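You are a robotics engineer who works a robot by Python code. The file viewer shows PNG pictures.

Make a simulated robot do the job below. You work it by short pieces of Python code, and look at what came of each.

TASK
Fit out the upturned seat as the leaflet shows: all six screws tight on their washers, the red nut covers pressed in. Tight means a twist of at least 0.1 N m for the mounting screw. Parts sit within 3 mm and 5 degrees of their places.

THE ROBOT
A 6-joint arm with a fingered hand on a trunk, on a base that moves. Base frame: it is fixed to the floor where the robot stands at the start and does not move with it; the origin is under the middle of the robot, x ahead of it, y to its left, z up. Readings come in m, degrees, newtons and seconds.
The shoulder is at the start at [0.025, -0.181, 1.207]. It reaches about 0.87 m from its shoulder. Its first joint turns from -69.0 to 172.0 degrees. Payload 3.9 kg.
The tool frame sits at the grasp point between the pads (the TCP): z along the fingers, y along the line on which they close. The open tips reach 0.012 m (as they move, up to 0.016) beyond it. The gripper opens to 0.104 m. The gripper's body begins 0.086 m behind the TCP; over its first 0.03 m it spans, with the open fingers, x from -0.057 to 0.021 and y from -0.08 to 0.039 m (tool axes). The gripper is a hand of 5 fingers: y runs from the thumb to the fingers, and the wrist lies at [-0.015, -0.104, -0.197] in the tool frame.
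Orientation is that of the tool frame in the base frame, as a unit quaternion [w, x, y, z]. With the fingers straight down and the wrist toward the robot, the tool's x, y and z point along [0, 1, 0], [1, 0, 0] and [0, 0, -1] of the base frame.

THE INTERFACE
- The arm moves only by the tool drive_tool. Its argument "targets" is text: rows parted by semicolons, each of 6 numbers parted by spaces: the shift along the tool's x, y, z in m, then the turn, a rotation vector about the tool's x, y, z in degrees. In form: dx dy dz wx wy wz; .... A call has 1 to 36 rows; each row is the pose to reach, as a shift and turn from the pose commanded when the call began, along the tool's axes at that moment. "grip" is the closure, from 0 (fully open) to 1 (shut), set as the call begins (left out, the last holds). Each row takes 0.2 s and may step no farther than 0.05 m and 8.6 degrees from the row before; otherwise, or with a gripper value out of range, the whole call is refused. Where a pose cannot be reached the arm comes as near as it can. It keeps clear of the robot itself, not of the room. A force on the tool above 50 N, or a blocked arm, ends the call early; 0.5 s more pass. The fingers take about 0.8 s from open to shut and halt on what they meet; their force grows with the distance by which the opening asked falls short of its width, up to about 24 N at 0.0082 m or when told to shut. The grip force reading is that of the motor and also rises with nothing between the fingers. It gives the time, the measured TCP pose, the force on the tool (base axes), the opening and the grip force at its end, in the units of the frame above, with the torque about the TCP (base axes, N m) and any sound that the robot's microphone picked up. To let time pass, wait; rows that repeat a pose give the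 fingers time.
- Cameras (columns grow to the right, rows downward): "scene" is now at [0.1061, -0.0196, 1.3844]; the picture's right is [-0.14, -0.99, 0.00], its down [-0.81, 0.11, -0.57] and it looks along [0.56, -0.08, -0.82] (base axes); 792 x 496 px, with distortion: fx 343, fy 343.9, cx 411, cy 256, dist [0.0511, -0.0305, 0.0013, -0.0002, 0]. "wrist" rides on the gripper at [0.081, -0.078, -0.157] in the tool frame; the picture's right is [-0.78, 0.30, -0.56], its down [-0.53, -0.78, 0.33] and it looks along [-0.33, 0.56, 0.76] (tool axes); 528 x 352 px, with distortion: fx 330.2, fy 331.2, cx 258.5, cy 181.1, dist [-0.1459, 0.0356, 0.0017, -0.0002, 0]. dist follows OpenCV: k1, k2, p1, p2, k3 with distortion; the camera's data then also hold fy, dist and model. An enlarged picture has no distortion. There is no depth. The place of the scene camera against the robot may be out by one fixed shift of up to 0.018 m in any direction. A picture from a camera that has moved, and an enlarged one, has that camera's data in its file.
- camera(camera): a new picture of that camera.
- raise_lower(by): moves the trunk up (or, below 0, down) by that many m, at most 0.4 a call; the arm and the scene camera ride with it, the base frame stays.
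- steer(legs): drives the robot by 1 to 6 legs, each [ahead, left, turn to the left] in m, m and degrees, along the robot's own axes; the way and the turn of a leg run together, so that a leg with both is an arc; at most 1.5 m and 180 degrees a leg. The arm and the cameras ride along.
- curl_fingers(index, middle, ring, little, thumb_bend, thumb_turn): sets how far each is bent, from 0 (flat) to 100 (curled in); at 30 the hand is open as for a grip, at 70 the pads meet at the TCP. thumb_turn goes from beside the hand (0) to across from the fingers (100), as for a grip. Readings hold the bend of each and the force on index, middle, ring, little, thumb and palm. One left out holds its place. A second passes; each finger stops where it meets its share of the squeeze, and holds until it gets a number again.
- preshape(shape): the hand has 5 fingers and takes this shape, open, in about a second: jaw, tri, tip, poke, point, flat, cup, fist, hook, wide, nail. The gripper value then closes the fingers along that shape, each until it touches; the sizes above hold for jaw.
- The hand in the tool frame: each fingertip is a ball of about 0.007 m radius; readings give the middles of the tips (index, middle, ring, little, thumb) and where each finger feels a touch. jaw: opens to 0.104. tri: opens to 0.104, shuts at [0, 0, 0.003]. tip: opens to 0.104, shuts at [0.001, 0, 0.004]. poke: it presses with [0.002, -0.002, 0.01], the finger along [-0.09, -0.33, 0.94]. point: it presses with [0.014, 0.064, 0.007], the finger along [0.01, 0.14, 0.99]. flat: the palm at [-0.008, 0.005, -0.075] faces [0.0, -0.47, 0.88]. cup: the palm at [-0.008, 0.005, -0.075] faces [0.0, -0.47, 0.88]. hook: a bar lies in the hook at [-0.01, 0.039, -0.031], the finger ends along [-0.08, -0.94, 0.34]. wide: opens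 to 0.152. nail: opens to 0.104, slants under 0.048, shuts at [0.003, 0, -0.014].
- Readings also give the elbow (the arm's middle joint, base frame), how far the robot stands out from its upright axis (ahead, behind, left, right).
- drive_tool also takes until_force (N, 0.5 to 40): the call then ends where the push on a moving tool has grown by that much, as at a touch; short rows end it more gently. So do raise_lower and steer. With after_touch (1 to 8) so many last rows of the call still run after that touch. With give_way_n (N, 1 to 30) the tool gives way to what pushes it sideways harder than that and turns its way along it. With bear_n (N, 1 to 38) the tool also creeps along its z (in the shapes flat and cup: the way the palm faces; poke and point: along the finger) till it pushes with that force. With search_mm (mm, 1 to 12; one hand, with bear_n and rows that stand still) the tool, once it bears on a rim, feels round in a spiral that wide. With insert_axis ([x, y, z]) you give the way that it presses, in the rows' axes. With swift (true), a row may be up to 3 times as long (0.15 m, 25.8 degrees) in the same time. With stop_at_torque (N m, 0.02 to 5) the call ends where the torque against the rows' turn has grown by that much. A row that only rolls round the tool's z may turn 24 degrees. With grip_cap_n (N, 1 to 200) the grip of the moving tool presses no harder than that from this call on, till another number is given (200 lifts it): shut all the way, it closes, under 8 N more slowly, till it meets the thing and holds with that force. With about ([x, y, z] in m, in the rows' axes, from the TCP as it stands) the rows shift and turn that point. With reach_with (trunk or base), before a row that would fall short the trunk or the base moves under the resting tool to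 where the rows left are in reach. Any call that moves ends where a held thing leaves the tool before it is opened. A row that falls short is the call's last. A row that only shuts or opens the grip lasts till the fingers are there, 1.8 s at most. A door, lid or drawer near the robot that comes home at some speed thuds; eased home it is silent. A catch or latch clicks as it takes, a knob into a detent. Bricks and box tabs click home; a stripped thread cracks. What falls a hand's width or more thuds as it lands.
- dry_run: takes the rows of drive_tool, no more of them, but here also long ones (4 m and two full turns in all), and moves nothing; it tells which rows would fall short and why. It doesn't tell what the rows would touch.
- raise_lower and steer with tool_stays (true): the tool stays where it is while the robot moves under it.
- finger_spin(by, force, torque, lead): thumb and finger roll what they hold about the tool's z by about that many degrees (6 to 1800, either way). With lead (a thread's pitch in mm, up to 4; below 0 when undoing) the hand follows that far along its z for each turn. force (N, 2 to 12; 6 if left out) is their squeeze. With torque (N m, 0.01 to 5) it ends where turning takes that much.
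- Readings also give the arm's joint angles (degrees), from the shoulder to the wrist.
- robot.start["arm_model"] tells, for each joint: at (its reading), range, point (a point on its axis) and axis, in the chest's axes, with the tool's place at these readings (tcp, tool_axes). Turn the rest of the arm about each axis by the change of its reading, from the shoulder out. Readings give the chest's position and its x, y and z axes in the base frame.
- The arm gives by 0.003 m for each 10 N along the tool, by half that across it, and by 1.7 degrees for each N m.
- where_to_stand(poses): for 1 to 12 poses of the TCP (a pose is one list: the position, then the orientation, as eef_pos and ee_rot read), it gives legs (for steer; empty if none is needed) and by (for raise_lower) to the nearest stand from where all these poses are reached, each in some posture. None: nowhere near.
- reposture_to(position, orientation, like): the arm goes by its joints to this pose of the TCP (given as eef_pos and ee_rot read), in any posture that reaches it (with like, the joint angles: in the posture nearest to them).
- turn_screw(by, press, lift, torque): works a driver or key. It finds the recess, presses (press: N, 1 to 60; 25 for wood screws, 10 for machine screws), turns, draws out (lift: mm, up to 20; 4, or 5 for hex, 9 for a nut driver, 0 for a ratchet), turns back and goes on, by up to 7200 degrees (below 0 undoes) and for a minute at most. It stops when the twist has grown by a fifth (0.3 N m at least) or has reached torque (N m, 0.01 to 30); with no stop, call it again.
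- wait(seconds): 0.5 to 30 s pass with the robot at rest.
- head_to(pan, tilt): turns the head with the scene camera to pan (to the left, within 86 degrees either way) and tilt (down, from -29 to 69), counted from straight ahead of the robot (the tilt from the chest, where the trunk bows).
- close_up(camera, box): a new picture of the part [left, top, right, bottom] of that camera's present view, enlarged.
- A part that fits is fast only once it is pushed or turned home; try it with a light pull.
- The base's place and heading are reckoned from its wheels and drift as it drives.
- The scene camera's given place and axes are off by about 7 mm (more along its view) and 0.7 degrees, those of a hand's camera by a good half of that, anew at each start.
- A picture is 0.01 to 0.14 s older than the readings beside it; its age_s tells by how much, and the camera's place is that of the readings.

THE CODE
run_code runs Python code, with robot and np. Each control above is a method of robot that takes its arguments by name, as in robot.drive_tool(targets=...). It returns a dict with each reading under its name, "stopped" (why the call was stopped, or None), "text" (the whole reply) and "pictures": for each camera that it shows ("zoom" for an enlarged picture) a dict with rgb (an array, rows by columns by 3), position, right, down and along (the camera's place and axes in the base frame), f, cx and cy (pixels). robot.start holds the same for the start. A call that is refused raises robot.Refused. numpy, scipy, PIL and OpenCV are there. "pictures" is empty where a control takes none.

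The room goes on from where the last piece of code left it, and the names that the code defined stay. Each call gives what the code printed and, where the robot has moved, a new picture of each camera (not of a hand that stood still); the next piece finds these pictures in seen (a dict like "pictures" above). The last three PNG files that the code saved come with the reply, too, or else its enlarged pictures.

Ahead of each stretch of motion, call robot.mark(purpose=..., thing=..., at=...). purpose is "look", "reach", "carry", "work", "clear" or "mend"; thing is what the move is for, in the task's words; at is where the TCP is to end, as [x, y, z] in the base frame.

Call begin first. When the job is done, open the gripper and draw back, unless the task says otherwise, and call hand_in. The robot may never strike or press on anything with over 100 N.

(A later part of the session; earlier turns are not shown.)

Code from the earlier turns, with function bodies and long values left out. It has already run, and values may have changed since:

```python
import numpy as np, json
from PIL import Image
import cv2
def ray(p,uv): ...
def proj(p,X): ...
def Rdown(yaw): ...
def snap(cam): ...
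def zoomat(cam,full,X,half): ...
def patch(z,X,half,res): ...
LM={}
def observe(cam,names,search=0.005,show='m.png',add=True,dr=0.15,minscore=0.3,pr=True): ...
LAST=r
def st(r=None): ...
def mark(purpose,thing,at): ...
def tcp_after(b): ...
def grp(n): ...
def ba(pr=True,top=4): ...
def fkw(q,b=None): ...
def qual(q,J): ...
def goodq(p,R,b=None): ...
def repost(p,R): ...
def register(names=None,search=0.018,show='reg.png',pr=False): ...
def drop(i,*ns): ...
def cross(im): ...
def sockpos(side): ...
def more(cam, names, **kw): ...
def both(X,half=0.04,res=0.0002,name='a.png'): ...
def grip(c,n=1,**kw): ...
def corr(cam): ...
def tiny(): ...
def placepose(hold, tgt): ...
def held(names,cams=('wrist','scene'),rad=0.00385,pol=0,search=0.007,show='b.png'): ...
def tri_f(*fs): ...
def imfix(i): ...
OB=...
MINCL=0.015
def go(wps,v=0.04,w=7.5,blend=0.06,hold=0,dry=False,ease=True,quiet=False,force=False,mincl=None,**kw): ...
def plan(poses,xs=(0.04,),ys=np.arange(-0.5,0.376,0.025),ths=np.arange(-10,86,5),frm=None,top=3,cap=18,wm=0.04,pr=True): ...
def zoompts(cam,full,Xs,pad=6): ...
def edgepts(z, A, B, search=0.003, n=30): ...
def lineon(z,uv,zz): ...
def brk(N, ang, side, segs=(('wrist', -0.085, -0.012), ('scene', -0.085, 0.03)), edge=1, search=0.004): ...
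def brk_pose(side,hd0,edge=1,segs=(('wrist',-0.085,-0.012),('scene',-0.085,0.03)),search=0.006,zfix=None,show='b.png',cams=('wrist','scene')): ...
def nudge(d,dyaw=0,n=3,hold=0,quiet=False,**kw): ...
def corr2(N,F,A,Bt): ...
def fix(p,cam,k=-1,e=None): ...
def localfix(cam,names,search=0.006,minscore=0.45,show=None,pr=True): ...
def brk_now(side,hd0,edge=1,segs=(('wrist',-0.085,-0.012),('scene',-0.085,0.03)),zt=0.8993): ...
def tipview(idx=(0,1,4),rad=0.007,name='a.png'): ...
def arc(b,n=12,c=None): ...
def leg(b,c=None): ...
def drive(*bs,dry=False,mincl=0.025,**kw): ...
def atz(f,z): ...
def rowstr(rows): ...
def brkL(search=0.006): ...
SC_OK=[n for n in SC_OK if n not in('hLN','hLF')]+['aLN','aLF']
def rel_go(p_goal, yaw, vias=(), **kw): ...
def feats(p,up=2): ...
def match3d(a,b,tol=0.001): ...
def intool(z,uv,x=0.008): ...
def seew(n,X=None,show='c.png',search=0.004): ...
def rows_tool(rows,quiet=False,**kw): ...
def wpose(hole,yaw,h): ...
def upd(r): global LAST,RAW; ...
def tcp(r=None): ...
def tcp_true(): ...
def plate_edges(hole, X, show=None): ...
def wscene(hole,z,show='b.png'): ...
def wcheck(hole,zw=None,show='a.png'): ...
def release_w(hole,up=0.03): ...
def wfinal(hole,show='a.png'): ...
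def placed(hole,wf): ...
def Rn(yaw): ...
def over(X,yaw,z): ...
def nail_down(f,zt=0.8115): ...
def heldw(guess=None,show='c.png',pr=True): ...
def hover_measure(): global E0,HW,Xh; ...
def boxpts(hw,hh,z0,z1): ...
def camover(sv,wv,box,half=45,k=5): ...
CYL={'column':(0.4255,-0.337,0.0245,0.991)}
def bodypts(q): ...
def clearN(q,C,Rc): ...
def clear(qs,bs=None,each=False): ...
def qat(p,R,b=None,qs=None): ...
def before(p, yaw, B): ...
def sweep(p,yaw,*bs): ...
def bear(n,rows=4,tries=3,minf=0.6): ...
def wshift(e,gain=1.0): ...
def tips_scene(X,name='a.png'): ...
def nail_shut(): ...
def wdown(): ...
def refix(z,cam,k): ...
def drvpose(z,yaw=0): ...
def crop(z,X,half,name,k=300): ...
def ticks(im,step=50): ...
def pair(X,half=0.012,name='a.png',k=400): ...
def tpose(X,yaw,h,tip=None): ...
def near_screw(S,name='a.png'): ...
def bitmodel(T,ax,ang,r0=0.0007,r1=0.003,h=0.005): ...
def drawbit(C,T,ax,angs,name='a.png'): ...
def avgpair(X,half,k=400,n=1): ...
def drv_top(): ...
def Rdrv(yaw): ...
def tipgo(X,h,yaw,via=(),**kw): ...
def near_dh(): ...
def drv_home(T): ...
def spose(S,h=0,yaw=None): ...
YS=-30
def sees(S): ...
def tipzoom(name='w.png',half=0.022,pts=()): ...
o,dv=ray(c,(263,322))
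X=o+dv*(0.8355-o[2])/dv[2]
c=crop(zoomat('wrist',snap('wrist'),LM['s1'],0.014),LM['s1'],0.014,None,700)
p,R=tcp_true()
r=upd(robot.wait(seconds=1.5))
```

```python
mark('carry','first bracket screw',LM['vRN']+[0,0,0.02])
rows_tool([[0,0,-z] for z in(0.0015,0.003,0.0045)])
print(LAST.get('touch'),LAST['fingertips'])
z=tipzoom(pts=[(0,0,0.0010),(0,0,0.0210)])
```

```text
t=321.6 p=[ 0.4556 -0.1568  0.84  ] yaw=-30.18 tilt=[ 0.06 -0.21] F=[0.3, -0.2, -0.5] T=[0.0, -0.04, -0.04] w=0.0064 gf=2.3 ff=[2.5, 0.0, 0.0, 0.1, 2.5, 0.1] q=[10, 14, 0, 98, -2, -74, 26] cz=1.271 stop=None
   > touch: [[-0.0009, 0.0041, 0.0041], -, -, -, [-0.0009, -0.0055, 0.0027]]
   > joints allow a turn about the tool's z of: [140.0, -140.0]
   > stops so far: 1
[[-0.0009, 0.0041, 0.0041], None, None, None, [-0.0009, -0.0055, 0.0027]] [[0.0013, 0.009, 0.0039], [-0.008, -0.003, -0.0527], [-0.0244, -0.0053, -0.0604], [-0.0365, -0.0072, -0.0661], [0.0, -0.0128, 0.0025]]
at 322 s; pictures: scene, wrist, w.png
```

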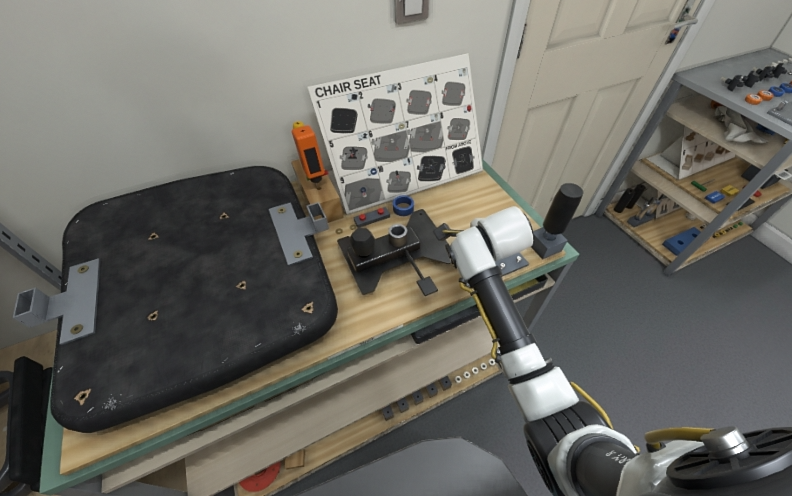

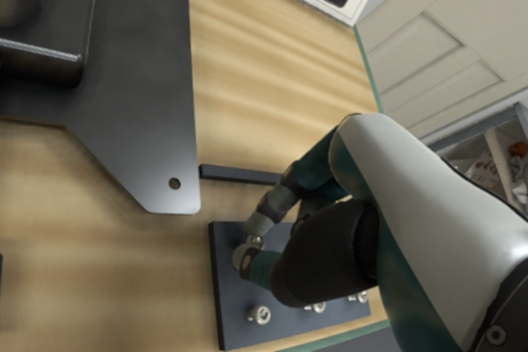

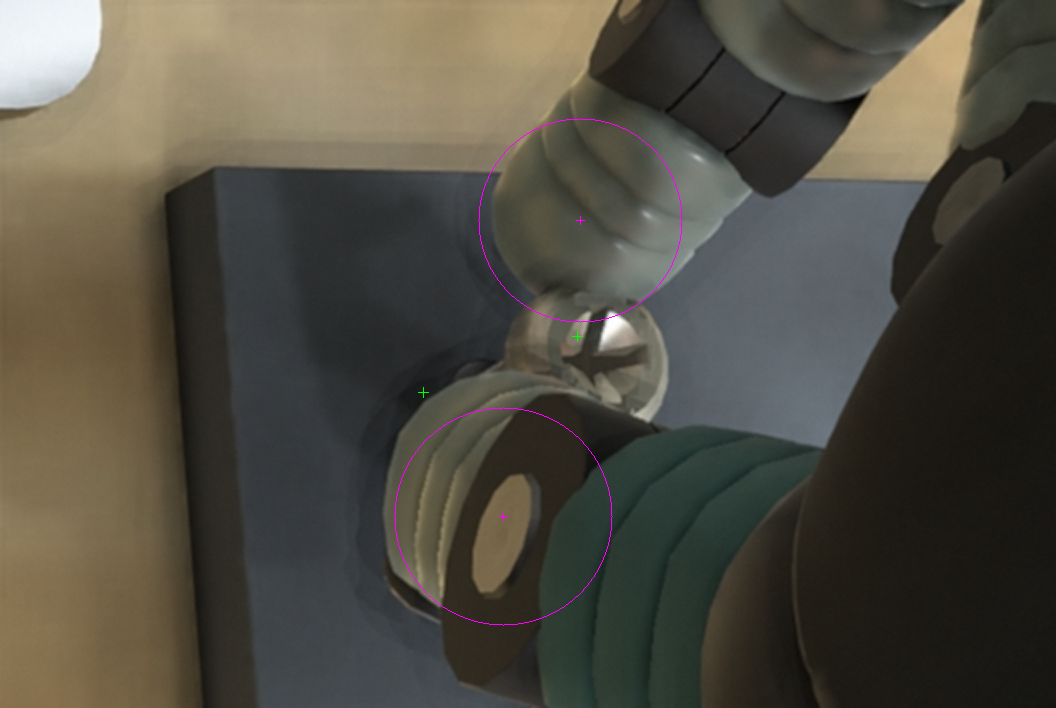

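```python
rows_tool([[0,0,-z] for z in(0.002,0.005,0.010,0.018,0.03,0.045)])
print(LAST.get('touch'),LAST['fingertips'])
z=tipzoom(pts=[(0,0,0.0010),(0,0,0.0210)])
print(OB,CYL,SC_OK)
```

```text
t=323.2 p=[ 0.4563 -0.1557  0.8707] yaw=-30.06 tilt=[ 0.01 -0.21] F=[0.3, -0.7, 0.0] T=[0.04, -0.02, 0.03] w=0.0000 gf=3.2 ff=[0.0, 0.0, 0.1, 0.0, 0.0, 0.0] q=[12, 15, 0, 102, -1, -79, 26] cz=1.271 stop=stopped in row 6: the held thing left the tool; the commanded pose is now the measured one
   > joints allow a turn about the tool's z of: [100.0, -120.0]
   > stops so far: 1
   > stopped in row 6: the held thing left the tool; the commanded pose is now the measured one
None [[0.0016, 0.0047, 0.0047], [-0.0075, -0.003, -0.047], [-0.0254, -0.007, -0.0544], [-0.0361, -0.0088, -0.0617], [-0.0008, -0.0084, 0.0027]]
{'board': ((0.375, -0.41, 0.7), (0.98, 0.7, 0.816)), 'seat': ((0.4, 0.155, 0.8), (0.9, 0.635, 0.897)), 'mech': ((0.53, -0.06, 0.8), (0.6, 0.11, 0.92)), 'shelf': ((-0.12, 0.715, 1.05), (0.92, 1.1, 1.4)), 'wall': ((0.96, -2, 0), (1.5, 2, 3)), 'sockR': ((0.63, 0.125, 0.89), (0.69, 0.155, 0.93)), 'sockL': ((0.634, 0.635, 0.89), (0.689, 0.663, 0.93)), 'stand': ((0.396, -0.366, 0.8), (0.4545, -0.308, 0.852)), 'block': ((0.73, 0.065, 0.8), (0.92, 0.137, 0.885)), 'mechplate': ((0.42, -0.125, 0.8), (0.66, 0.125, 0.835)), 'scrplate': ((0.398, -0.268, 0.8), (0.472, -0.136, 0.822)), 'driver': ((0.763, 0.079, 0.8), (0.81, 0.127, 1.042))} {'column': (0.4255, -0.337, 0.0245, 0.991), 'yellow': (0.87, 0.099, 0.017, 1.014)} ['kF', 'kN', 's2', 's3', 's4', 's5', 's6', 'cL', 'mLN', 'mLF', 'mRF', 'mRN', 'cR', 'vRF', 'vRN', 'vLF', 'vLN']
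at 323 s; pictures: scene, wrist, w.png
```

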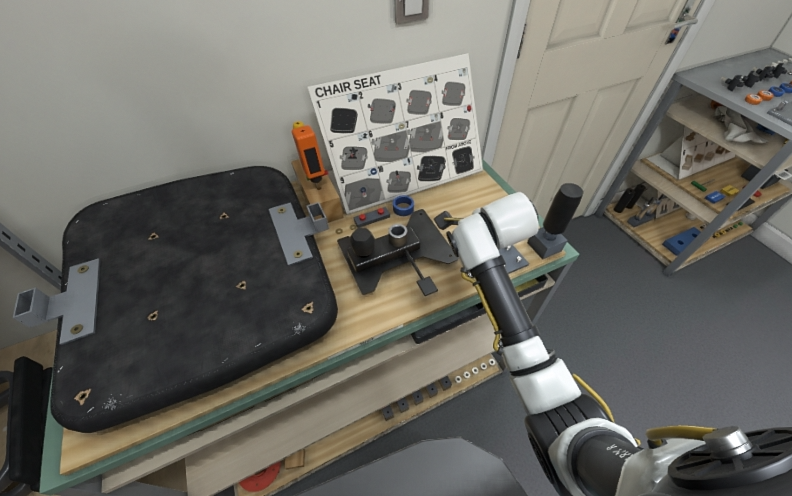

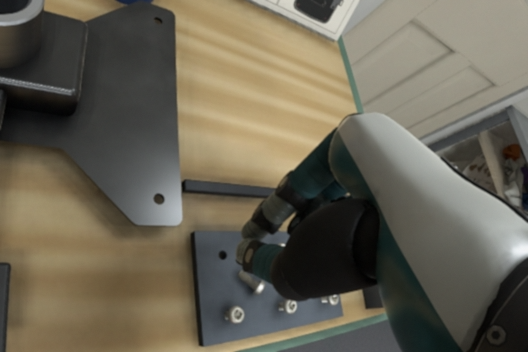

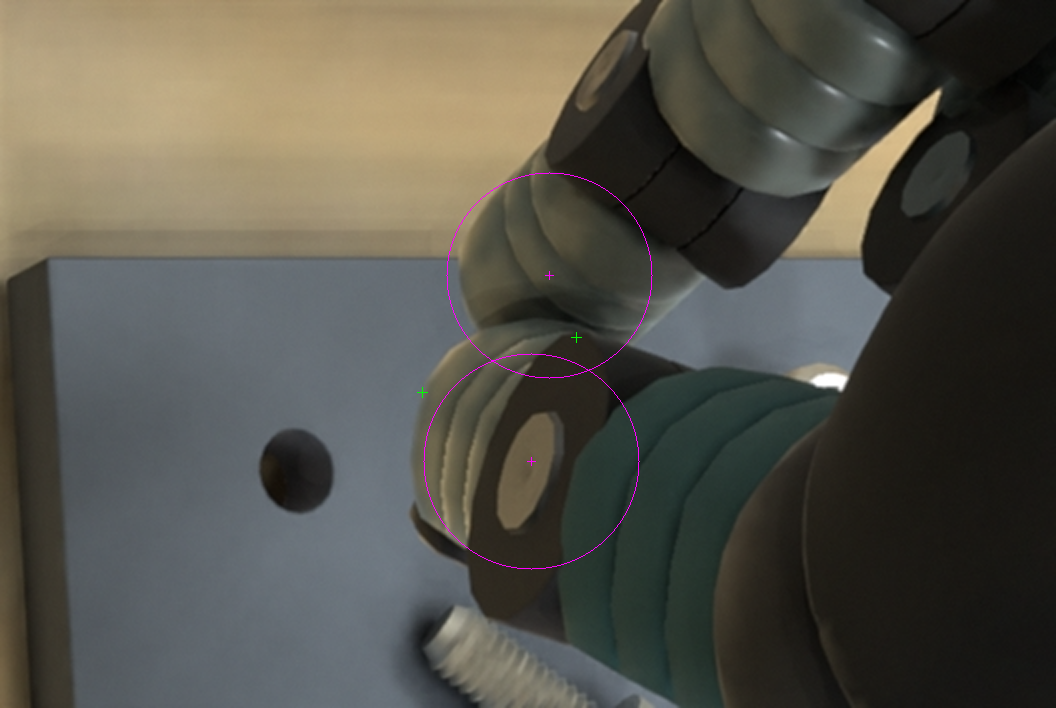

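```python
mark('mend','bracket screw',tcp()[0])
r=upd(robot.preshape(shape='tri'));st(r);print(r['fingertips'])
localfix('wrist',['kN','kF','s4','s5','s6'],0.006,0.55,show='b.png')
X=np.array([0.435,-0.185,0.826])
z=zoomat('wrist',snap('wrist'),X,0.045);Image.fromarray(z['rgb']).resize((1056,704),Image.BICUBIC).save('w.png')
im,n=patch(z,X,0.05,0.000125);Image.fromarray(ticks(im)).save('a.png');print(n)
```

```text
t=324.3 p=[ 0.4562 -0.1559  0.8709] yaw=-30.07 tilt=[ 0.02 -0.24] F=[-0.4, -0.1, -0.1] T=[0.02, 0.06, 0.0] w=0.0961 gf=0.0 ff=[0.0, 0.0, 0.0, 0.1, 0.1, 0.0] q=[12, 15, 0, 102, -1, -79, 26] cz=1.271 stop=None
   > stops so far: 1
[[0.0079, 0.0535, 0.005], [-0.009, 0.0565, 0.0044], [-0.0248, -0.007, -0.0562], [-0.0359, -0.008, -0.0635], [-0.0004, -0.0564, 0.0026]]
localfix wrist ['kN', 'kF'] e/sig [ 2.4 -0.5  0.5 -0.7  2.   0.3] max res 0.7
400
at 325 s; pictures: scene, wrist, b.png, w.png, a.png
```

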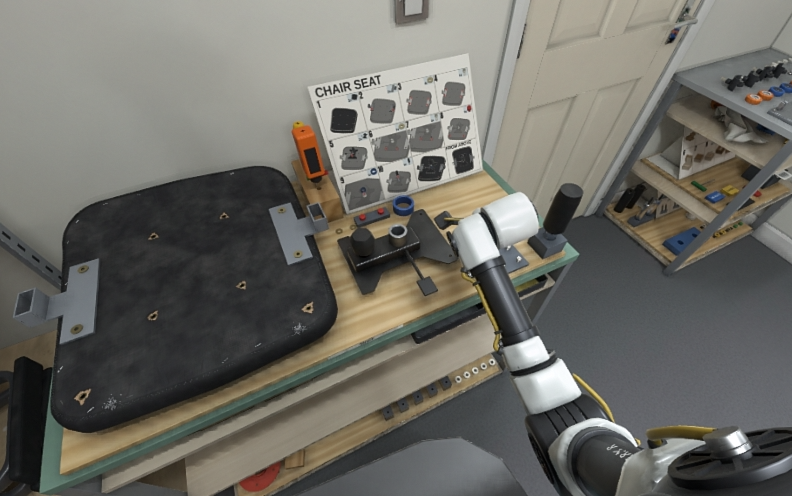

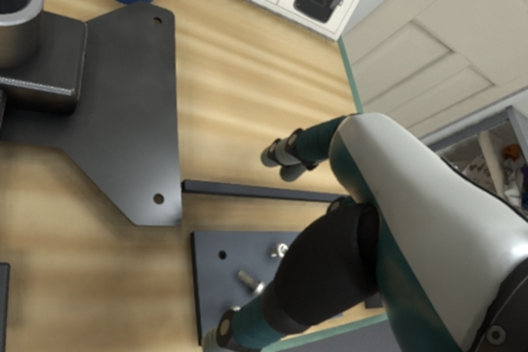

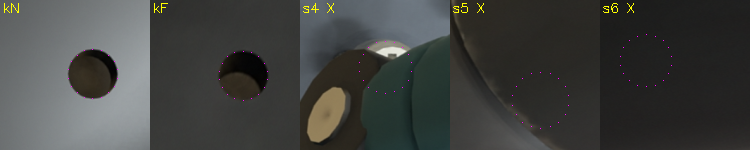

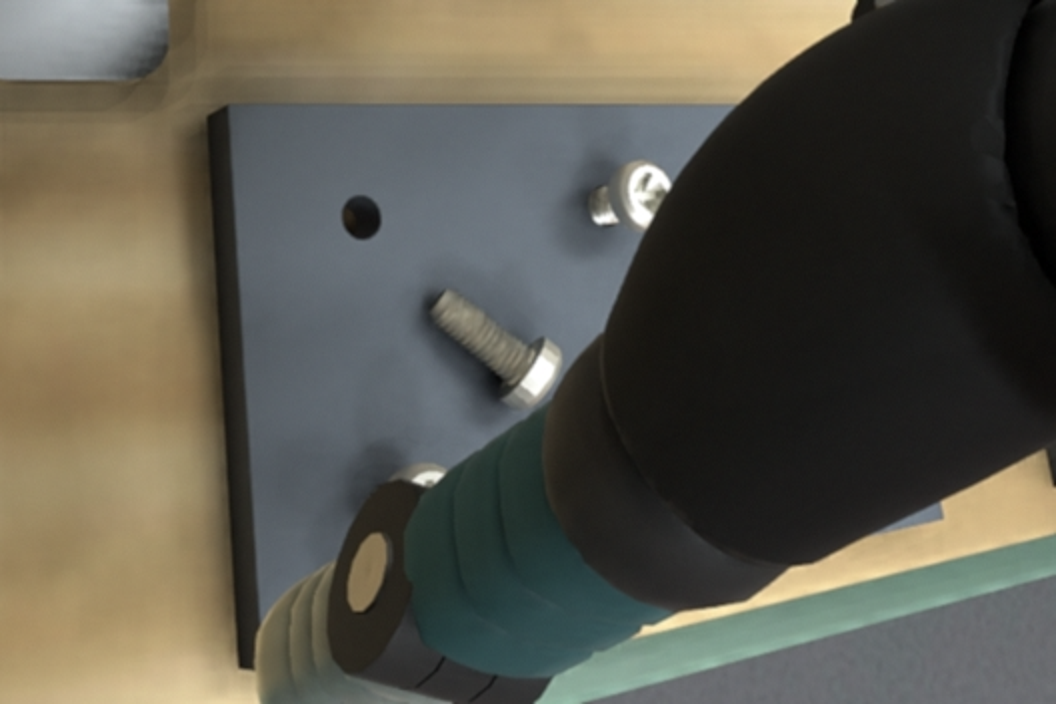

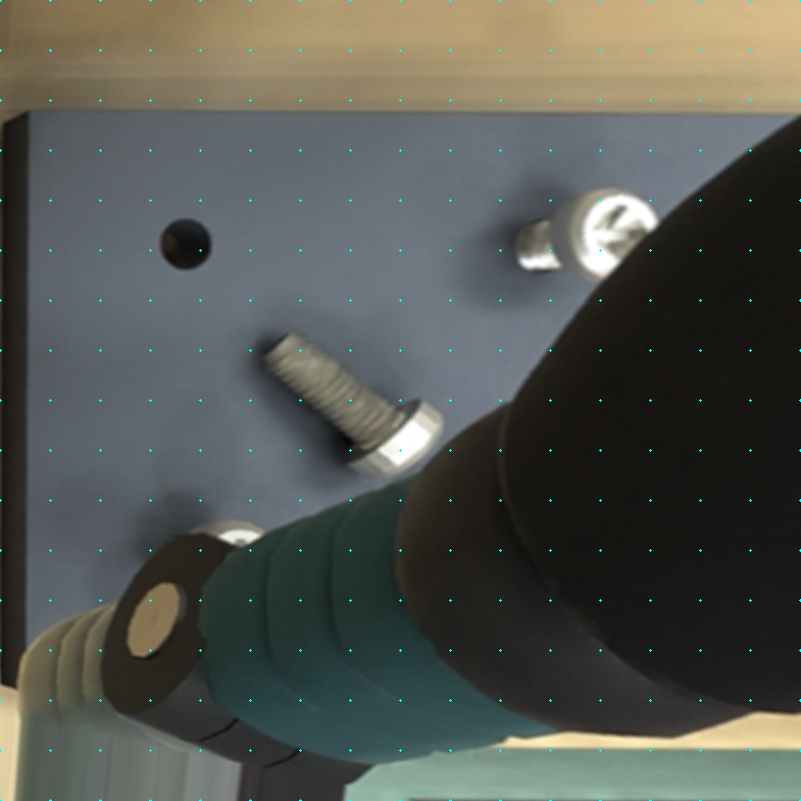

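```python
from scipy.spatial.transform import Rotation as Rot
def Rs(yaw,t=-4): return Rdown(yaw)@Rot.from_euler('x',t,degrees=True).as_matrix()
HT=np.array([-0.0004,0.0010,0.0008])   # head top in the tool frame for the three-finger hold
def spose(S,h=0,yaw=None): return LM[S]+[0,0,h]-Rs(YS if yaw is None else yaw)@HT
LY=dict(head=np.array([0.430,-0.184,0.828]),tip=np.array([0.4415,-0.171,0.825]))
S='s3'
go([(spose(S,0.024),Rs(YS))],dry=True)
go([(spose(S,0.0),Rs(YS))],dry=True)
mark('reach','bracket screw',spose(S))
rel_go(spose(S,0.020),Rs(YS),vias=[(spose(S,0.032)+[0,0.015,0],Rs(YS))],grip=0.78)
print(LAST['fingertips'])
def sees(S):
    others=[n for n in['s2','s3','s4','s5','s6','kN'] if n in SC_OK]
    localfix('wrist',others,0.006,0.6)
    o=observe('wrist',[S],search=0.005,add=False,show='a.png',dr=0.06);p,R=tcp_true();print('screw in tool',(R.T@(o[S]['C']-p)*1000).round(2));return o[S]['C']
Xs=sees(S)
def tipzoom(name='w.png',half=0.022,pts=(),fing=(0,1,4)):
    p,R=tcp_true();z=zoomat('wrist',snap('wrist'),p+R@np.array([0,0,0.006]),half);im=np.ascontiguousarray(cv2.resize(z['rgb'],None,fx=2,fy=2,interpolation=cv2.INTER_CUBIC))
    for i in fing:
        X=p+R@np.array(LAST['fingertips'][i]);u=proj(z,X)[0]*2+.5;rr=0.007*z['f']/np.dot(X-z['position'],z['along'])*2
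        for a in np.arange(0,6.28,0.2): cv2.circle(im,(int(u[0]+rr*np.cos(a)),int(u[1]+rr*np.sin(a))),1,(255,0,255),-1)
        cv2.drawMarker(im,(int(u[0]),int(u[1])),(255,0,255),0,8)
    for t in pts:
        u=proj(z,p+R@np.array(t))[0]*2+.5;cv2.drawMarker(im,(int(u[0]),int(u[1])),(0,255,0),0,10)
    Image.fromarray(im).save(name);return z
z=tipzoom(half=0.03,pts=[HT])
```

```text
rows 4, model err 0.0000, quality 24 (end 24), clearance 0.013 hand-column at step 3, end q [10, 30, 0, 94, 12, -65, 28]
every row is in reach
rows 4, model err 0.0000, quality 25 (end 25), clearance 0.013 hand-column at step 3, end q [9, 28, 0, 90, 10, -61, 27]
every row is in reach
Traceback (most recent call last):
  File "code139", line 10, in <module>
    rel_go(spose(S,0.020),Rs(YS),vias=[(spose(S,0.032)+[0,0.015,0],Rs(YS))],grip=0.78)
    ~~~~~~^^^^^^^^^^^^^^^^^^^^^^^^^^^^^^^^^^^^^^^^^^^^^^^^^^^^^^^^^^^^^^^^^^^^^^^^^^^^
  File "code65", line 10, in rel_go
    return go([(np.array(v)+d,y) for v,y in vias]+[(np.array(p_goal)+d,yaw)],**kw)
  File "code34", line 12, in go
    if not force and('would fall short' in t or cl<(MINCL if mincl is None else mincl)): raise Exception('not run: '+msg+' | '+t.split('\n')[0])
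                                                                                         ^^^^^^^^^^^^^^^^^^^^^^^^^^^^^^^^^^^^^^^^^^^^^^^^^^^^^^^
Exception: not run: rows 4, model err 0.0000, quality 24 (end 24), clearance 0.013 hand-column at step 3, end q [10, 29, 0, 93, 12, -65, 28] | every row is in reach
at 325 s; pictures: scene, wrist
```

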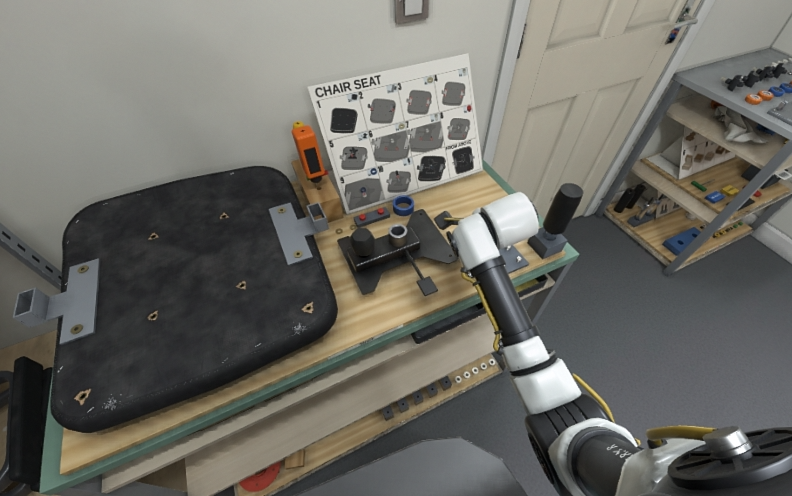

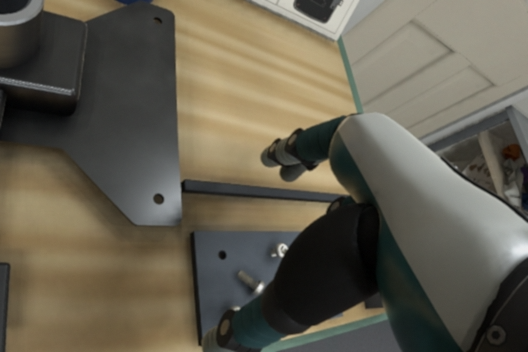

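```python
print(MINCL)
for S_ in['s2','s3','s5','s6']:
    for y in(-10,-20,-30,-45,-60,-75,-90):
        q,m=goodq(spose(S_,0,y),Rs(y))
        if q is not None: print(S_,y,'qual %.0f'%m,q.round(),clear(q[None],each=False))
```

```text
0.015
s2 -10 qual 23 [  7.  30.   0.  96.  25. -60.   8.] (np.float64(0.056451984790411844), 'hand-column at step 0')
s2 -20 qual 24 [  7.  26.   0.  96.  14. -62.  18.] (np.float64(0.05580804550499689), 'hand-column at step 0')
s2 -30 qual 25 [  8.  22.   0.  95.   4. -65.  28.] (np.float64(0.056858637344335536), 'hand-column at step 0')
s2 -45 qual 28 [ 11.  16.   0.  92. -10. -70.  42.] (np.float64(0.061397257347419534), 'hand-column at step 0')
s2 -60 qual 24 [ 15.  12.   0.  87. -21. -76.  54.] (np.float64(0.06881391197493018), 'hand-column at step 0')
s2 -75 qual 21 [ 19.   9.   0.  81. -29. -83.  67.] (np.float64(0.06260976846473237), 'cam-mech at step 0')
s2 -90 qual 19 [ 24.   7.   0.  73. -34. -89.  80.] (np.float64(0.053808251639984206), 'wrist-mech at step 0')
s3 -10 qual 22 [  8.  35.   0.  90.  32. -57.   5.] (np.float64(0.013665170383036804), 'hand-column at step 0')
s3 -20 qual 23 [  8.  32.   0.  91.  21. -58.  17.] (np.float64(0.012369788080060545), 'hand-column at step 0')
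s3 -30 qual 25 [  9.  28.   0.  90.  10. -61.  27.] (np.float64(0.012503957401182018), 'hand-column at step 0')
s3 -45 qual 28 [ 12.  23.   0.  88.  -3. -67.  42.] (np.float64(0.01643151769029731), 'hand-column at step 0')
s3 -60 qual 30 [ 16.  18.   0.  84. -15. -73.  54.] (np.float64(0.023841451665071994), 'hand-column at step 0')
s3 -75 qual 27 [ 21.  15.   0.  77. -23. -80.  67.] (np.float64(0.029158798862922216), 'hand-column at step 0')
s3 -90 qual 24 [ 26.  12.   0.  69. -29. -87.  79.] (np.float64(0.03314586795359176), 'hand-column at step 0')
s5 -10 qual 18 [ -2.  35.   0. 103.  27. -57.  14.] (np.float64(0.05391772657870393), 'hand-column at step 0')
s5 -20 qual 19 [ -2.  31.   0. 104.  16. -61.  24.] (np.float64(0.056091041372186776), 'hand-column at step 0')
s5 -30 qual 21 [ -0.  26.   0. 103.   6. -65.  33.] (np.float64(0.05975867977459055), 'hand-column at step 0')
s5 -45 qual 24 [  3.  20.   0. 100.  -8. -72.  44.] (np.float64(0.06748616813553777), 'hand-column at step 0')
s5 -60 qual 26 [  7.  14.   0.  96. -19. -78.  55.] (np.float64(0.07177257544974745), 'hand-column at step 0')
s5 -75 qual 23 [ 12.  11.   0.  90. -27. -85.  67.] (np.float64(0.07214227901819188), 'hand-mechplate at step 0')
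s5 -90 qual 20 [ 17.   8.   0.  83. -32. -93.  79.] (np.float64(0.07036340887166867), 'hand-mechplate at step 0')
s6 -10 qual 17 [ -2.  41.   0.  98.  34. -53.  11.] (np.float64(0.00977412716620259), 'hand-column at step 0')
s6 -20 qual 19 [ -1.  38.   0.  99.  23. -56.  23.] (np.float64(0.012901724788293403), 'hand-column at step 0')
s6 -30 qual 20 [  0.  33.   0.  98.  13. -61.  33.] (np.float64(0.017605505463168244), 'hand-column at step 0')
s6 -45 qual 23 [  4.  27.   0.  97.  -1. -68.  45.] (np.float64(0.024621528110928905), 'hand-column at step 0')
s6 -60 qual 28 [  8.  21.   0.  93. -12. -76.  57.] (np.float64(0.028091557484840834), 'hand-column at step 0')
s6 -75 qual 29 [ 13.  17.   0.  87. -21. -83.  67.] (np.float64(0.030301970353964144), 'hand-column at step 0')
s6 -90 qual 25 [ 18.  14.   0.  80. -27. -90.  79.] (np.float64(0.02881008522592279), 'hand-column at step 0')
at 325 s; pictures: none, as the robot has not moved
```

```python
YS=-60;S='s3'
mark('reach','bracket screw',spose(S))
rel_go(spose(S,0.020),Rs(YS),vias=[(spose(S,0.034)+[0,0.02,0],Rs(YS+5))],grip=0.78)
print(LAST['fingertips'])
def sees(S):
    others=[n for n in['s2','s3','s4','s5','s6','kN'] if n in SC_OK]
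    localfix('wrist',others,0.006,0.6,show='b.png')
    o=observe('wrist',[S],search=0.005,add=False,show='a.png',dr=0.06);p,R=tcp_true();print('screw in tool',(R.T@(o[S]['C']-p)*1000).round(2));return o[S]['C']
Xs=sees(S)
def tipzoom(name='w.png',half=0.022,pts=(),fing=(0,1,4)):
    p,R=tcp_true();z=zoomat('wrist',snap('wrist'),p+R@np.array([0,0,0.006]),half);im=np.ascontiguousarray(cv2.resize(z['rgb'],None,fx=2,fy=2,interpolation=cv2.INTER_CUBIC))
    for i in fing:
        X=p+R@np.array(LAST['fingertips'][i]);u=proj(z,X)[0]*2+.5;rr=0.007*z['f']/np.dot(X-z['position'],z['along'])*2
        for a in np.arange(0,6.28,0.2): cv2.circle(im,(int(u[0]+rr*np.cos(a)),int(u[1]+rr*np.sin(a))),1,(255,0,255),-1)
        cv2.drawMarker(im,(int(u[0]),int(u[1])),(255,0,255),0,8)
    for t in pts:
        u=proj(z,p+R@np.array(t))[0]*2+.5;cv2.drawMarker(im,(int(u[0]),int(u[1])),(0,255,0),0,10)
    Image.fromarray(im).save(name);return z
z=tipzoom(half=0.03,pts=[HT])
```

```text
t=326.2 p=[ 0.4544 -0.2444  0.8564] yaw=-59.81 tilt=[ 2.09 -3.36] F=[0.2, -0.3, 0.8] T=[0.0, 0.0, -0.03] w=0.0265 gf=3.3 ff=[0.0, 0.0, 0.0, 0.0, 0.0, 0.0] q=[16, 18, 0, 88, -14, -77, 53] cz=1.272 stop=None
   > joints allow a turn about the tool's z of: [100.0, -140.0]
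   > stops so far: 1
[[0.0086, 0.0189, 0.0022], [-0.0088, 0.018, 0.0035], [-0.0248, -0.007, -0.0562], [-0.0359, -0.008, -0.0635], [-0.0007, -0.0204, 0.0032]]
localfix wrist ['s2', 's5'] e/sig [ 1.5 -0.5  0.1  0.9  1.6  0.2] max res 1.3
s3 [ 0.4544 -0.246   0.8356] d(mm)=[0.21 0.9 ] r=5.29 s=0.30
screw in tool [-2.24  0.99 20.43]
at 326 s; pictures: scene, wrist, b.png, a.png, w.png
```

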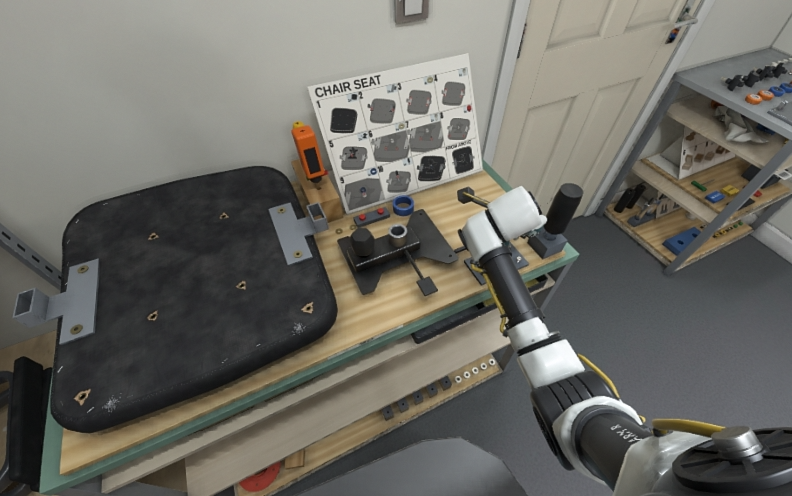

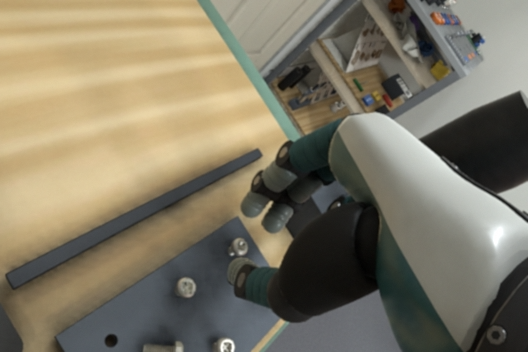

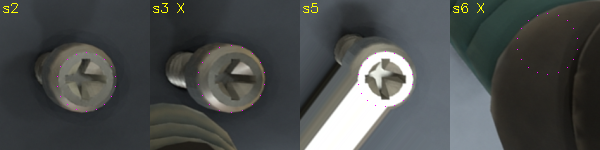

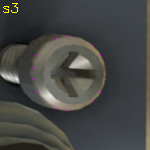

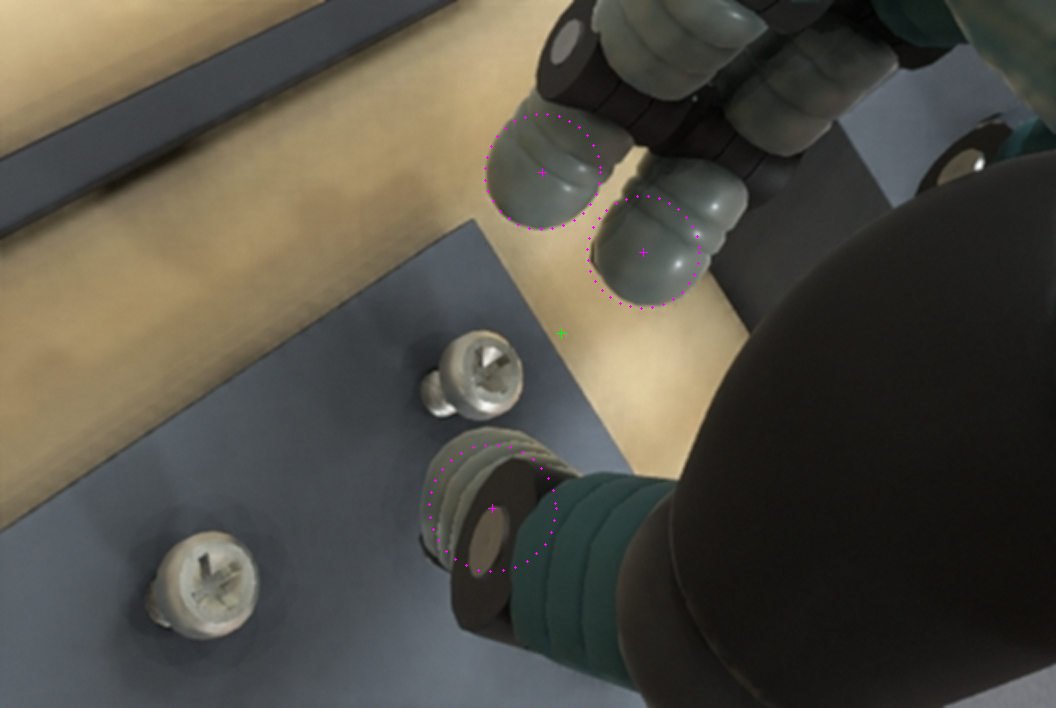

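```python
def pick2(z,uv,zz):
    o,dv=ray(z,((uv[0]-.5)/2,(uv[1]-.5)/2));X=o+dv*(zz-o[2])/dv[2];p,R=tcp_true();print(X,'in tool',(R.T@(X-p)*1000).round(2));return X,R.T@(X-p)
X,t=pick2(z,(493,372),0.8356)
d=t-HT
rows_tool([[d[0]*a,d[1]*a,d[2]*b] for a,b in[(0.6,0.25),(1,0.6),(1,0.87),(1,1)]])
localfix('wrist',['s2','s5','s6'],0.006,0.55,show='b.png')
z=tipzoom(pts=[HT]);print(LAST['fingertips']);p,R=tcp_true();print(R.T@(LM[S]-p)*1000)
```

```text
[ 0.454  -0.2468  0.8356] in tool [-2.98  1.42 20.46]
t=327.6 p=[ 0.4521 -0.2487  0.836 ] yaw=-59.77 tilt=[ 2.12 -3.34] F=[0.1, -0.3, 0.8] T=[0.0, 0.01, 0.01] w=0.0239 gf=0.1 ff=[0.1, 0.0, 0.0, 0.1, 0.0, 0.1] q=[15, 18, 0, 85, -15, -74, 54] cz=1.272 stop=None
   > joints allow a turn about the tool's z of: [100.0, -140.0]
   > stops so far: 1
localfix wrist ['s2'] e/sig [ 2.9 -0.7  0.1  0.7  2.1 -0.8] max res 0.5
[[0.0092, 0.0191, 0.0046], [-0.0088, 0.0189, 0.004], [-0.0248, -0.007, -0.0562], [-0.0363, -0.0082, -0.0619], [-0.0004, -0.0187, 0.0033]]
[ 0.9485  1.2348 -0.9774]
at 328 s; pictures: scene, wrist, b.png, w.png
```

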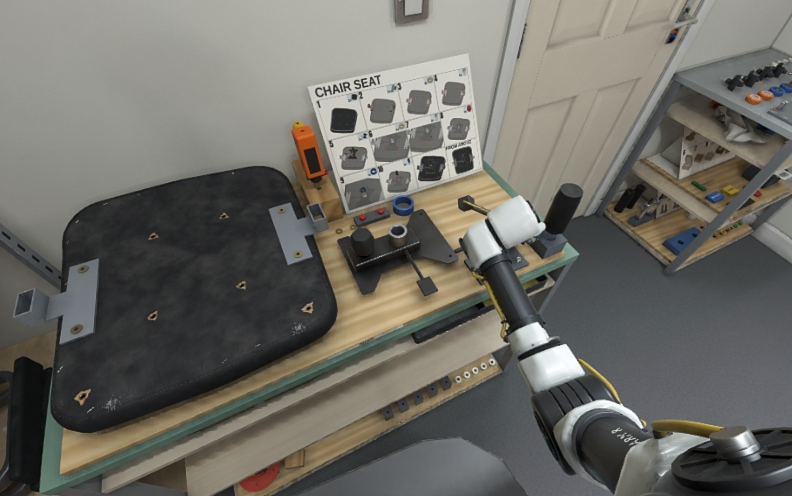

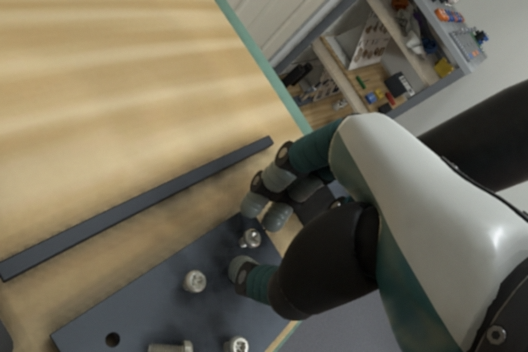

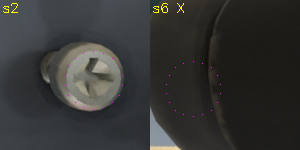

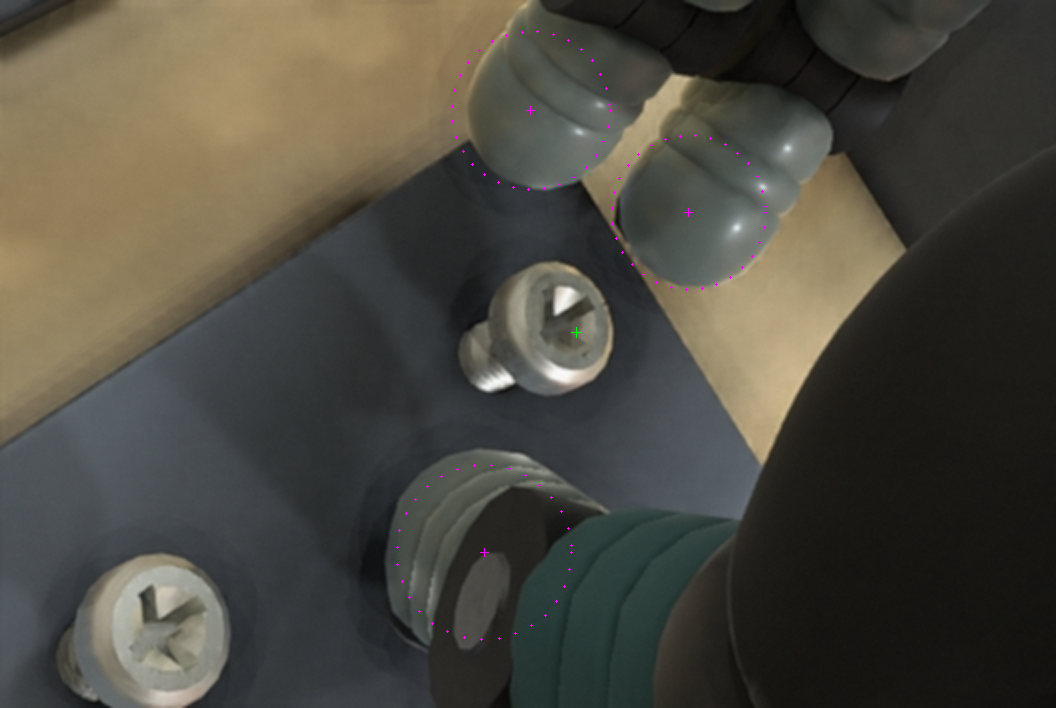

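```python
grip(1.0,grip_cap_n=4);print(LAST.get('touch'))
z=tipzoom(pts=[HT])
```

```text
t=329.3 p=[ 0.4522 -0.2486  0.8365] yaw=-59.75 tilt=[ 2.15 -3.37] F=[-0.3, 0.5, -0.3] T=[-0.01, -0.01, 0.02] w=0.0000 gf=3.8 ff=[2.9, 3.3, 0.0, 0.1, 4.4, 0.0] q=[15, 18, 0, 85, -15, -74, 54] cz=1.272 stop=None
   > mean force: [0.04, 0.06, 0.43]
   > touch: [[0.004, 0.0036, 0.0053], [-0.0041, 0.0042, 0.0057], -, -, [-0.0001, -0.004, 0.0032]]
   > joints allow a turn about the tool's z of: [100.0, -140.0]
   > stops so far: 1
   tips [[0.009, 0.0071, 0.0043], [-0.0093, 0.0059, 0.0045], [-0.0245, -0.0074, -0.0603], [-0.0356, -0.0075, -0.0664], [-0.0002, -0.0109, 0.003]]
[[0.004, 0.0036, 0.0053], [-0.0041, 0.0042, 0.0057], None, None, [-0.0001, -0.004, 0.0032]]
at 329 s; pictures: scene, wrist, w.png
```

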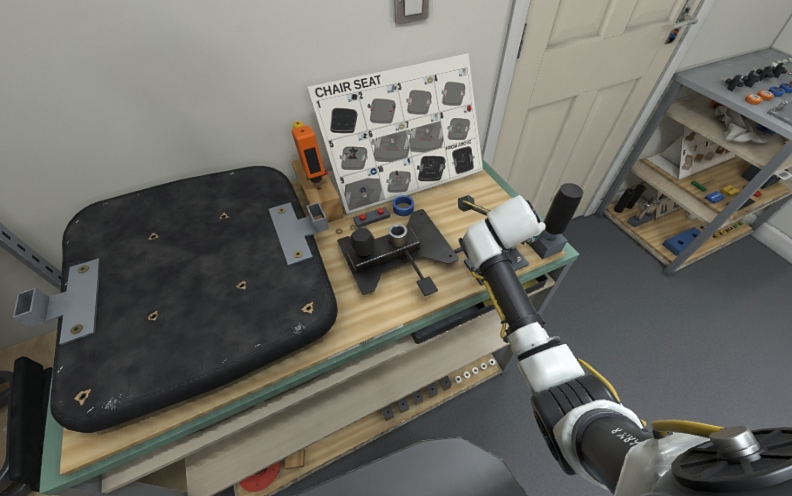

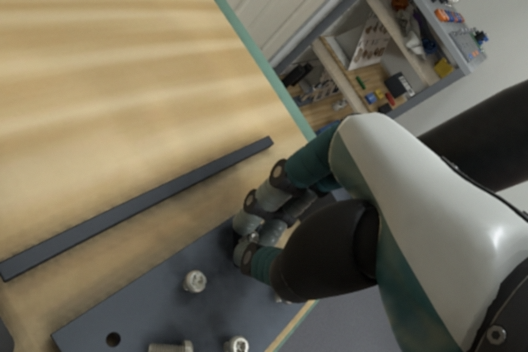

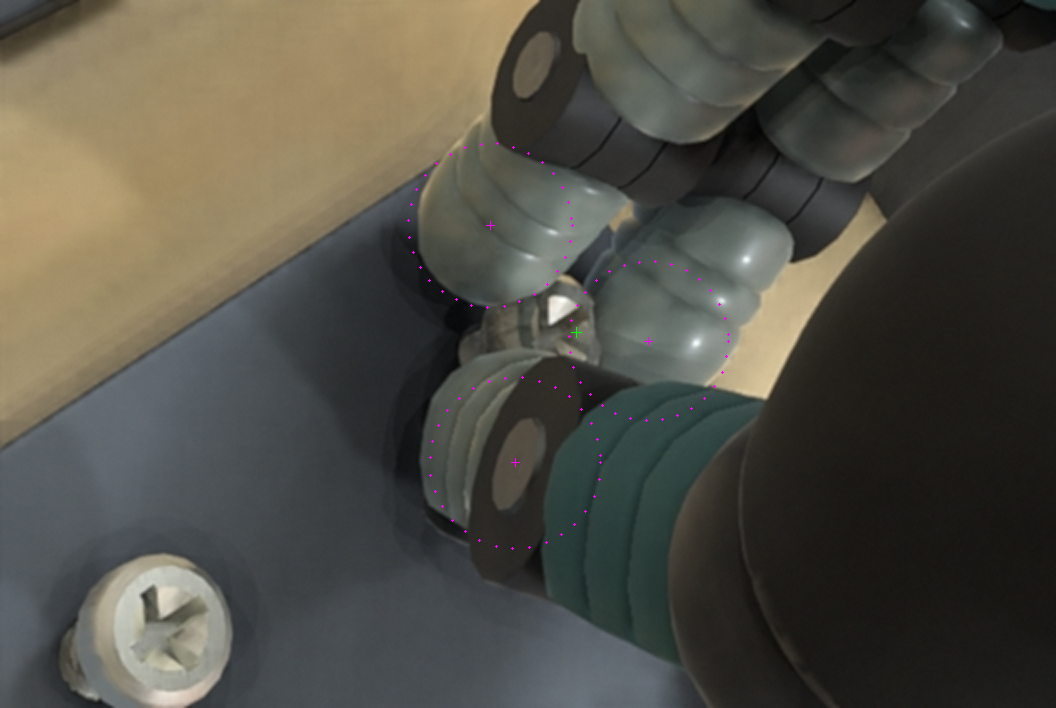

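```python
mark('carry','bracket screw',LM['vRF']+[0,0,0.015])
def held(half=0.012,k=500):
    p,R=tcp_true();X=p+R@np.array([0,0.001,0.006]);return crop(zoomat('wrist',snap('wrist'),X,half),X,half,None,k)
A0=held()
rows_tool([[0,0,-z_] for z_ in(0.0015,0.003,0.005)]);print(LAST.get('touch'));A1=held()
r=upd(robot.wait(seconds=1.5));st(r);print(LAST.get('touch'),LAST['fingertips']);A2=held()
Image.fromarray(np.hstack([ticks(a['rgb']) for a in(A0,A1,A2)])).save('a.png')
```

```text
t=330.2 p=[ 0.4527 -0.2478  0.8412] yaw=-59.67 tilt=[ 2.09 -3.42] F=[0.2, -0.2, -0.2] T=[0.01, -0.01, -0.02] w=0.0000 gf=4.0 ff=[2.6, 3.1, 0.0, 0.0, 4.1, 0.1] q=[15, 18, 0, 86, -15, -75, 54] cz=1.272 stop=None
   > touch: [[0.0037, 0.0043, 0.0056], [-0.0036, 0.0039, 0.0049], -, -, [-0.0008, -0.0042, 0.0037]]
   > joints allow a turn about the tool's z of: [100.0, -140.0]
   > stops so far: 1
[[0.0037, 0.0043, 0.0056], [-0.0036, 0.0039, 0.0049], None, None, [-0.0008, -0.0042, 0.0037]]
t=331.7 p=[ 0.4528 -0.2479  0.8413] yaw=-59.69 tilt=[ 2.09 -3.41] F=[0.4, -1.0, 0.7] T=[-0.03, 0.02, -0.01] w=0.0000 gf=3.8 ff=[2.7, 3.1, 0.1, 0.0, 4.2, 0.1] q=[15, 18, 0, 86, -15, -75, 54] cz=1.272 stop=None
   > mean force: [0.07, 0.28, -0.09]
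   > touch: [[0.004, 0.0044, 0.0049], [-0.0043, 0.0041, 0.0048], -, -, [0.0006, -0.0043, 0.0033]]
   > stops so far: 1
[[0.004, 0.0044, 0.0049], [-0.0043, 0.0041, 0.0048], None, None, [0.0006, -0.0043, 0.0033]] [[0.009, 0.0071, 0.0043], [-0.0093, 0.0059, 0.0045], [-0.0249, -0.0054, -0.0624], [-0.0362, -0.007, -0.068], [-0.0002, -0.0109, 0.003]]
at 332 s; pictures: scene, wrist, a.png
```

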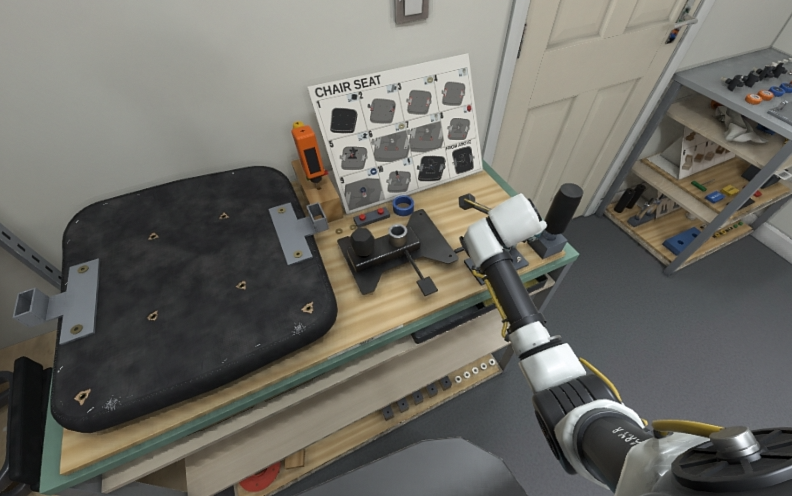

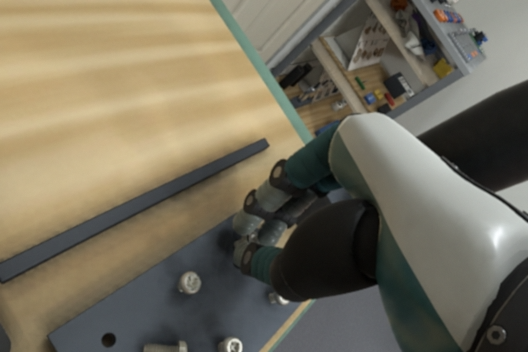

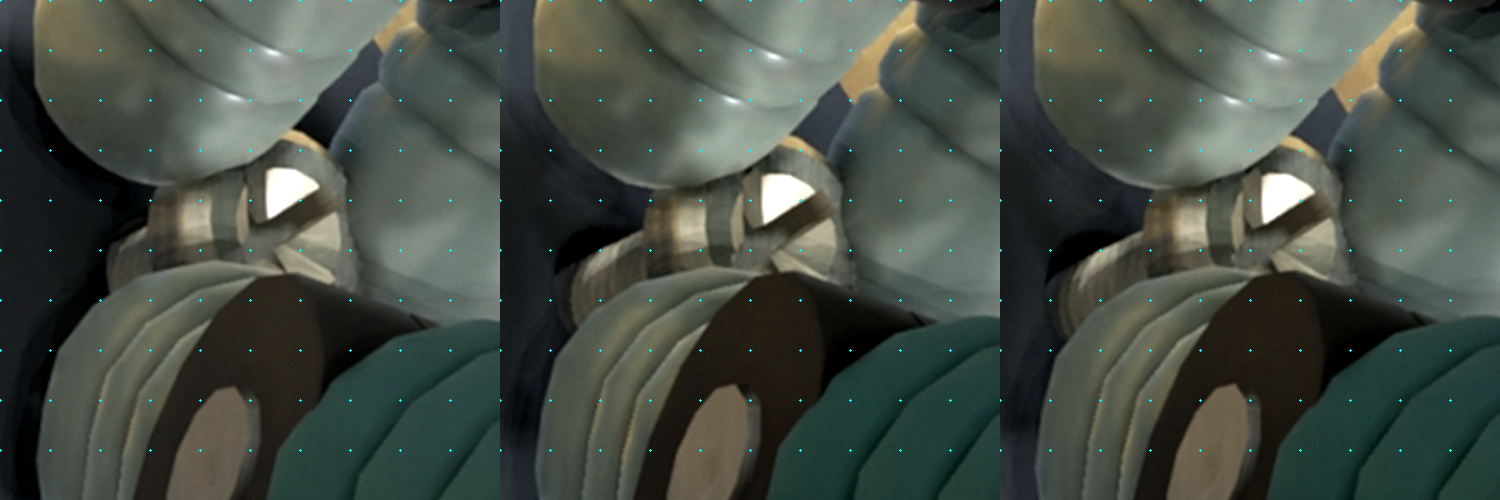

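```python
rows_tool([[0,0,-z_] for z_ in(0.002,0.005,0.010,0.018,0.03)]);print(LAST.get('touch'),LAST['fingertips']);A3=held()
Image.fromarray(np.hstack([ticks(a['rgb']) for a in(A2,A3)])).save('a.png')
for H_,ys in(('vRF',(30,45,60)),('vRN',(30,45,60))):
    for y in ys:
        print(H_,y);plan([(LM[H_]+[0,0,0.014],Rs(y)),(LM[H_]+[0,0,0.06],Rs(y))],xs=(0.0,0.04),top=2)
```

```text
t=333.3 p=[ 0.452  -0.2472  0.871 ] yaw=-59.62 tilt=[ 2.11 -3.4 ] F=[0.1, -0.1, -0.5] T=[-0.04, 0.02, 0.03] w=0.0000 gf=3.7 ff=[2.4, 2.3, 0.0, 0.0, 3.8, 0.0] q=[16, 19, 0, 90, -13, -80, 52] cz=1.272 stop=None
   > touch: [[0.0042, 0.004, 0.0052], [-0.005, 0.004, 0.0047], -, -, [-0.0006, -0.0043, 0.0042]]
   > joints allow a turn about the tool's z of: [110.0, -150.0]
   > stops so far: 1
[[0.0042, 0.004, 0.0052], [-0.005, 0.004, 0.0047], None, None, [-0.0006, -0.0043, 0.0042]] [[0.009, 0.0071, 0.0043], [-0.0089, 0.007, 0.0041], [-0.0249, -0.0054, -0.0624], [-0.0362, -0.007, -0.068], [-0.0002, -0.0109, 0.003]]
vRF 30
[ 0.     0.325 10.   ] margin 18 clr 0.060 [[52, 6, 0, 50, 22, -64, -27], [54, 7, 0, 56, 21, -71, -24]]
[ 0.04   0.325 10.   ] margin 18 clr 0.060 [[42, 6, 0, 68, 21, -72, -23], [45, 7, 0, 73, 20, -78, -20]]
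vRF 45
[ 0.   0.3 10. ] margin 18 clr 0.042 [[60, 6, 0, 37, 31, -66, -45], [60, 7, 0, 46, 30, -73, -41]]
[0.04 0.35 5.  ] margin 18 clr 0.042 [[52, 6, 0, 53, 32, -74, -45], [53, 6, 0, 59, 32, -80, -41]]
vRF 60
[0.04  0.275 5.   ] margin 12 clr 0.023 [[61, 0, 0, 37, 35, -74, -59], [61, 0, 0, 45, 33, -81, -54]]
[0.04 0.3  5.  ] margin 12 clr 0.023 [[61, 3, 0, 36, 37, -75, -60], [61, 3, 0, 45, 36, -82, -55]]
vRN 30
[ 0.     0.325 10.   ] margin 18 clr 0.087 [[24, 6, 0, 99, 20, -83, -16], [28, 7, 0, 103, 20, -90, -14]]
[ 0.04   0.325 10.   ] margin 18 clr 0.076 [[18, 6, 0, 108, 19, -85, -15], [22, 7, 0, 112, 20, -93, -12]]
vRN 45
[0.   0.35 5.  ] margin 20 clr 0.091 [[30, 8, 0, 91, 33, -87, -34], [34, 8, 0, 95, 33, -93, -31]]
[ 0.   0.3 10. ] margin 19 clr 0.086 [[27, 7, 0, 95, 29, -86, -29], [31, 7, 0, 99, 30, -93, -26]]
vRN 60
[ 0.     0.275 10.   ] margin 18 clr 0.090 [[32, 6, 0, 89, 36, -91, -42], [35, 6, 0, 93, 37, -97, -38]]
[ 0.   0.3 10. ] margin 19 clr 0.091 [[31, 10, 0, 90, 40, -91, -42], [34, 11, 0, 94, 41, -96, -38]]
at 333 s; pictures: scene, wrist, a.png
```

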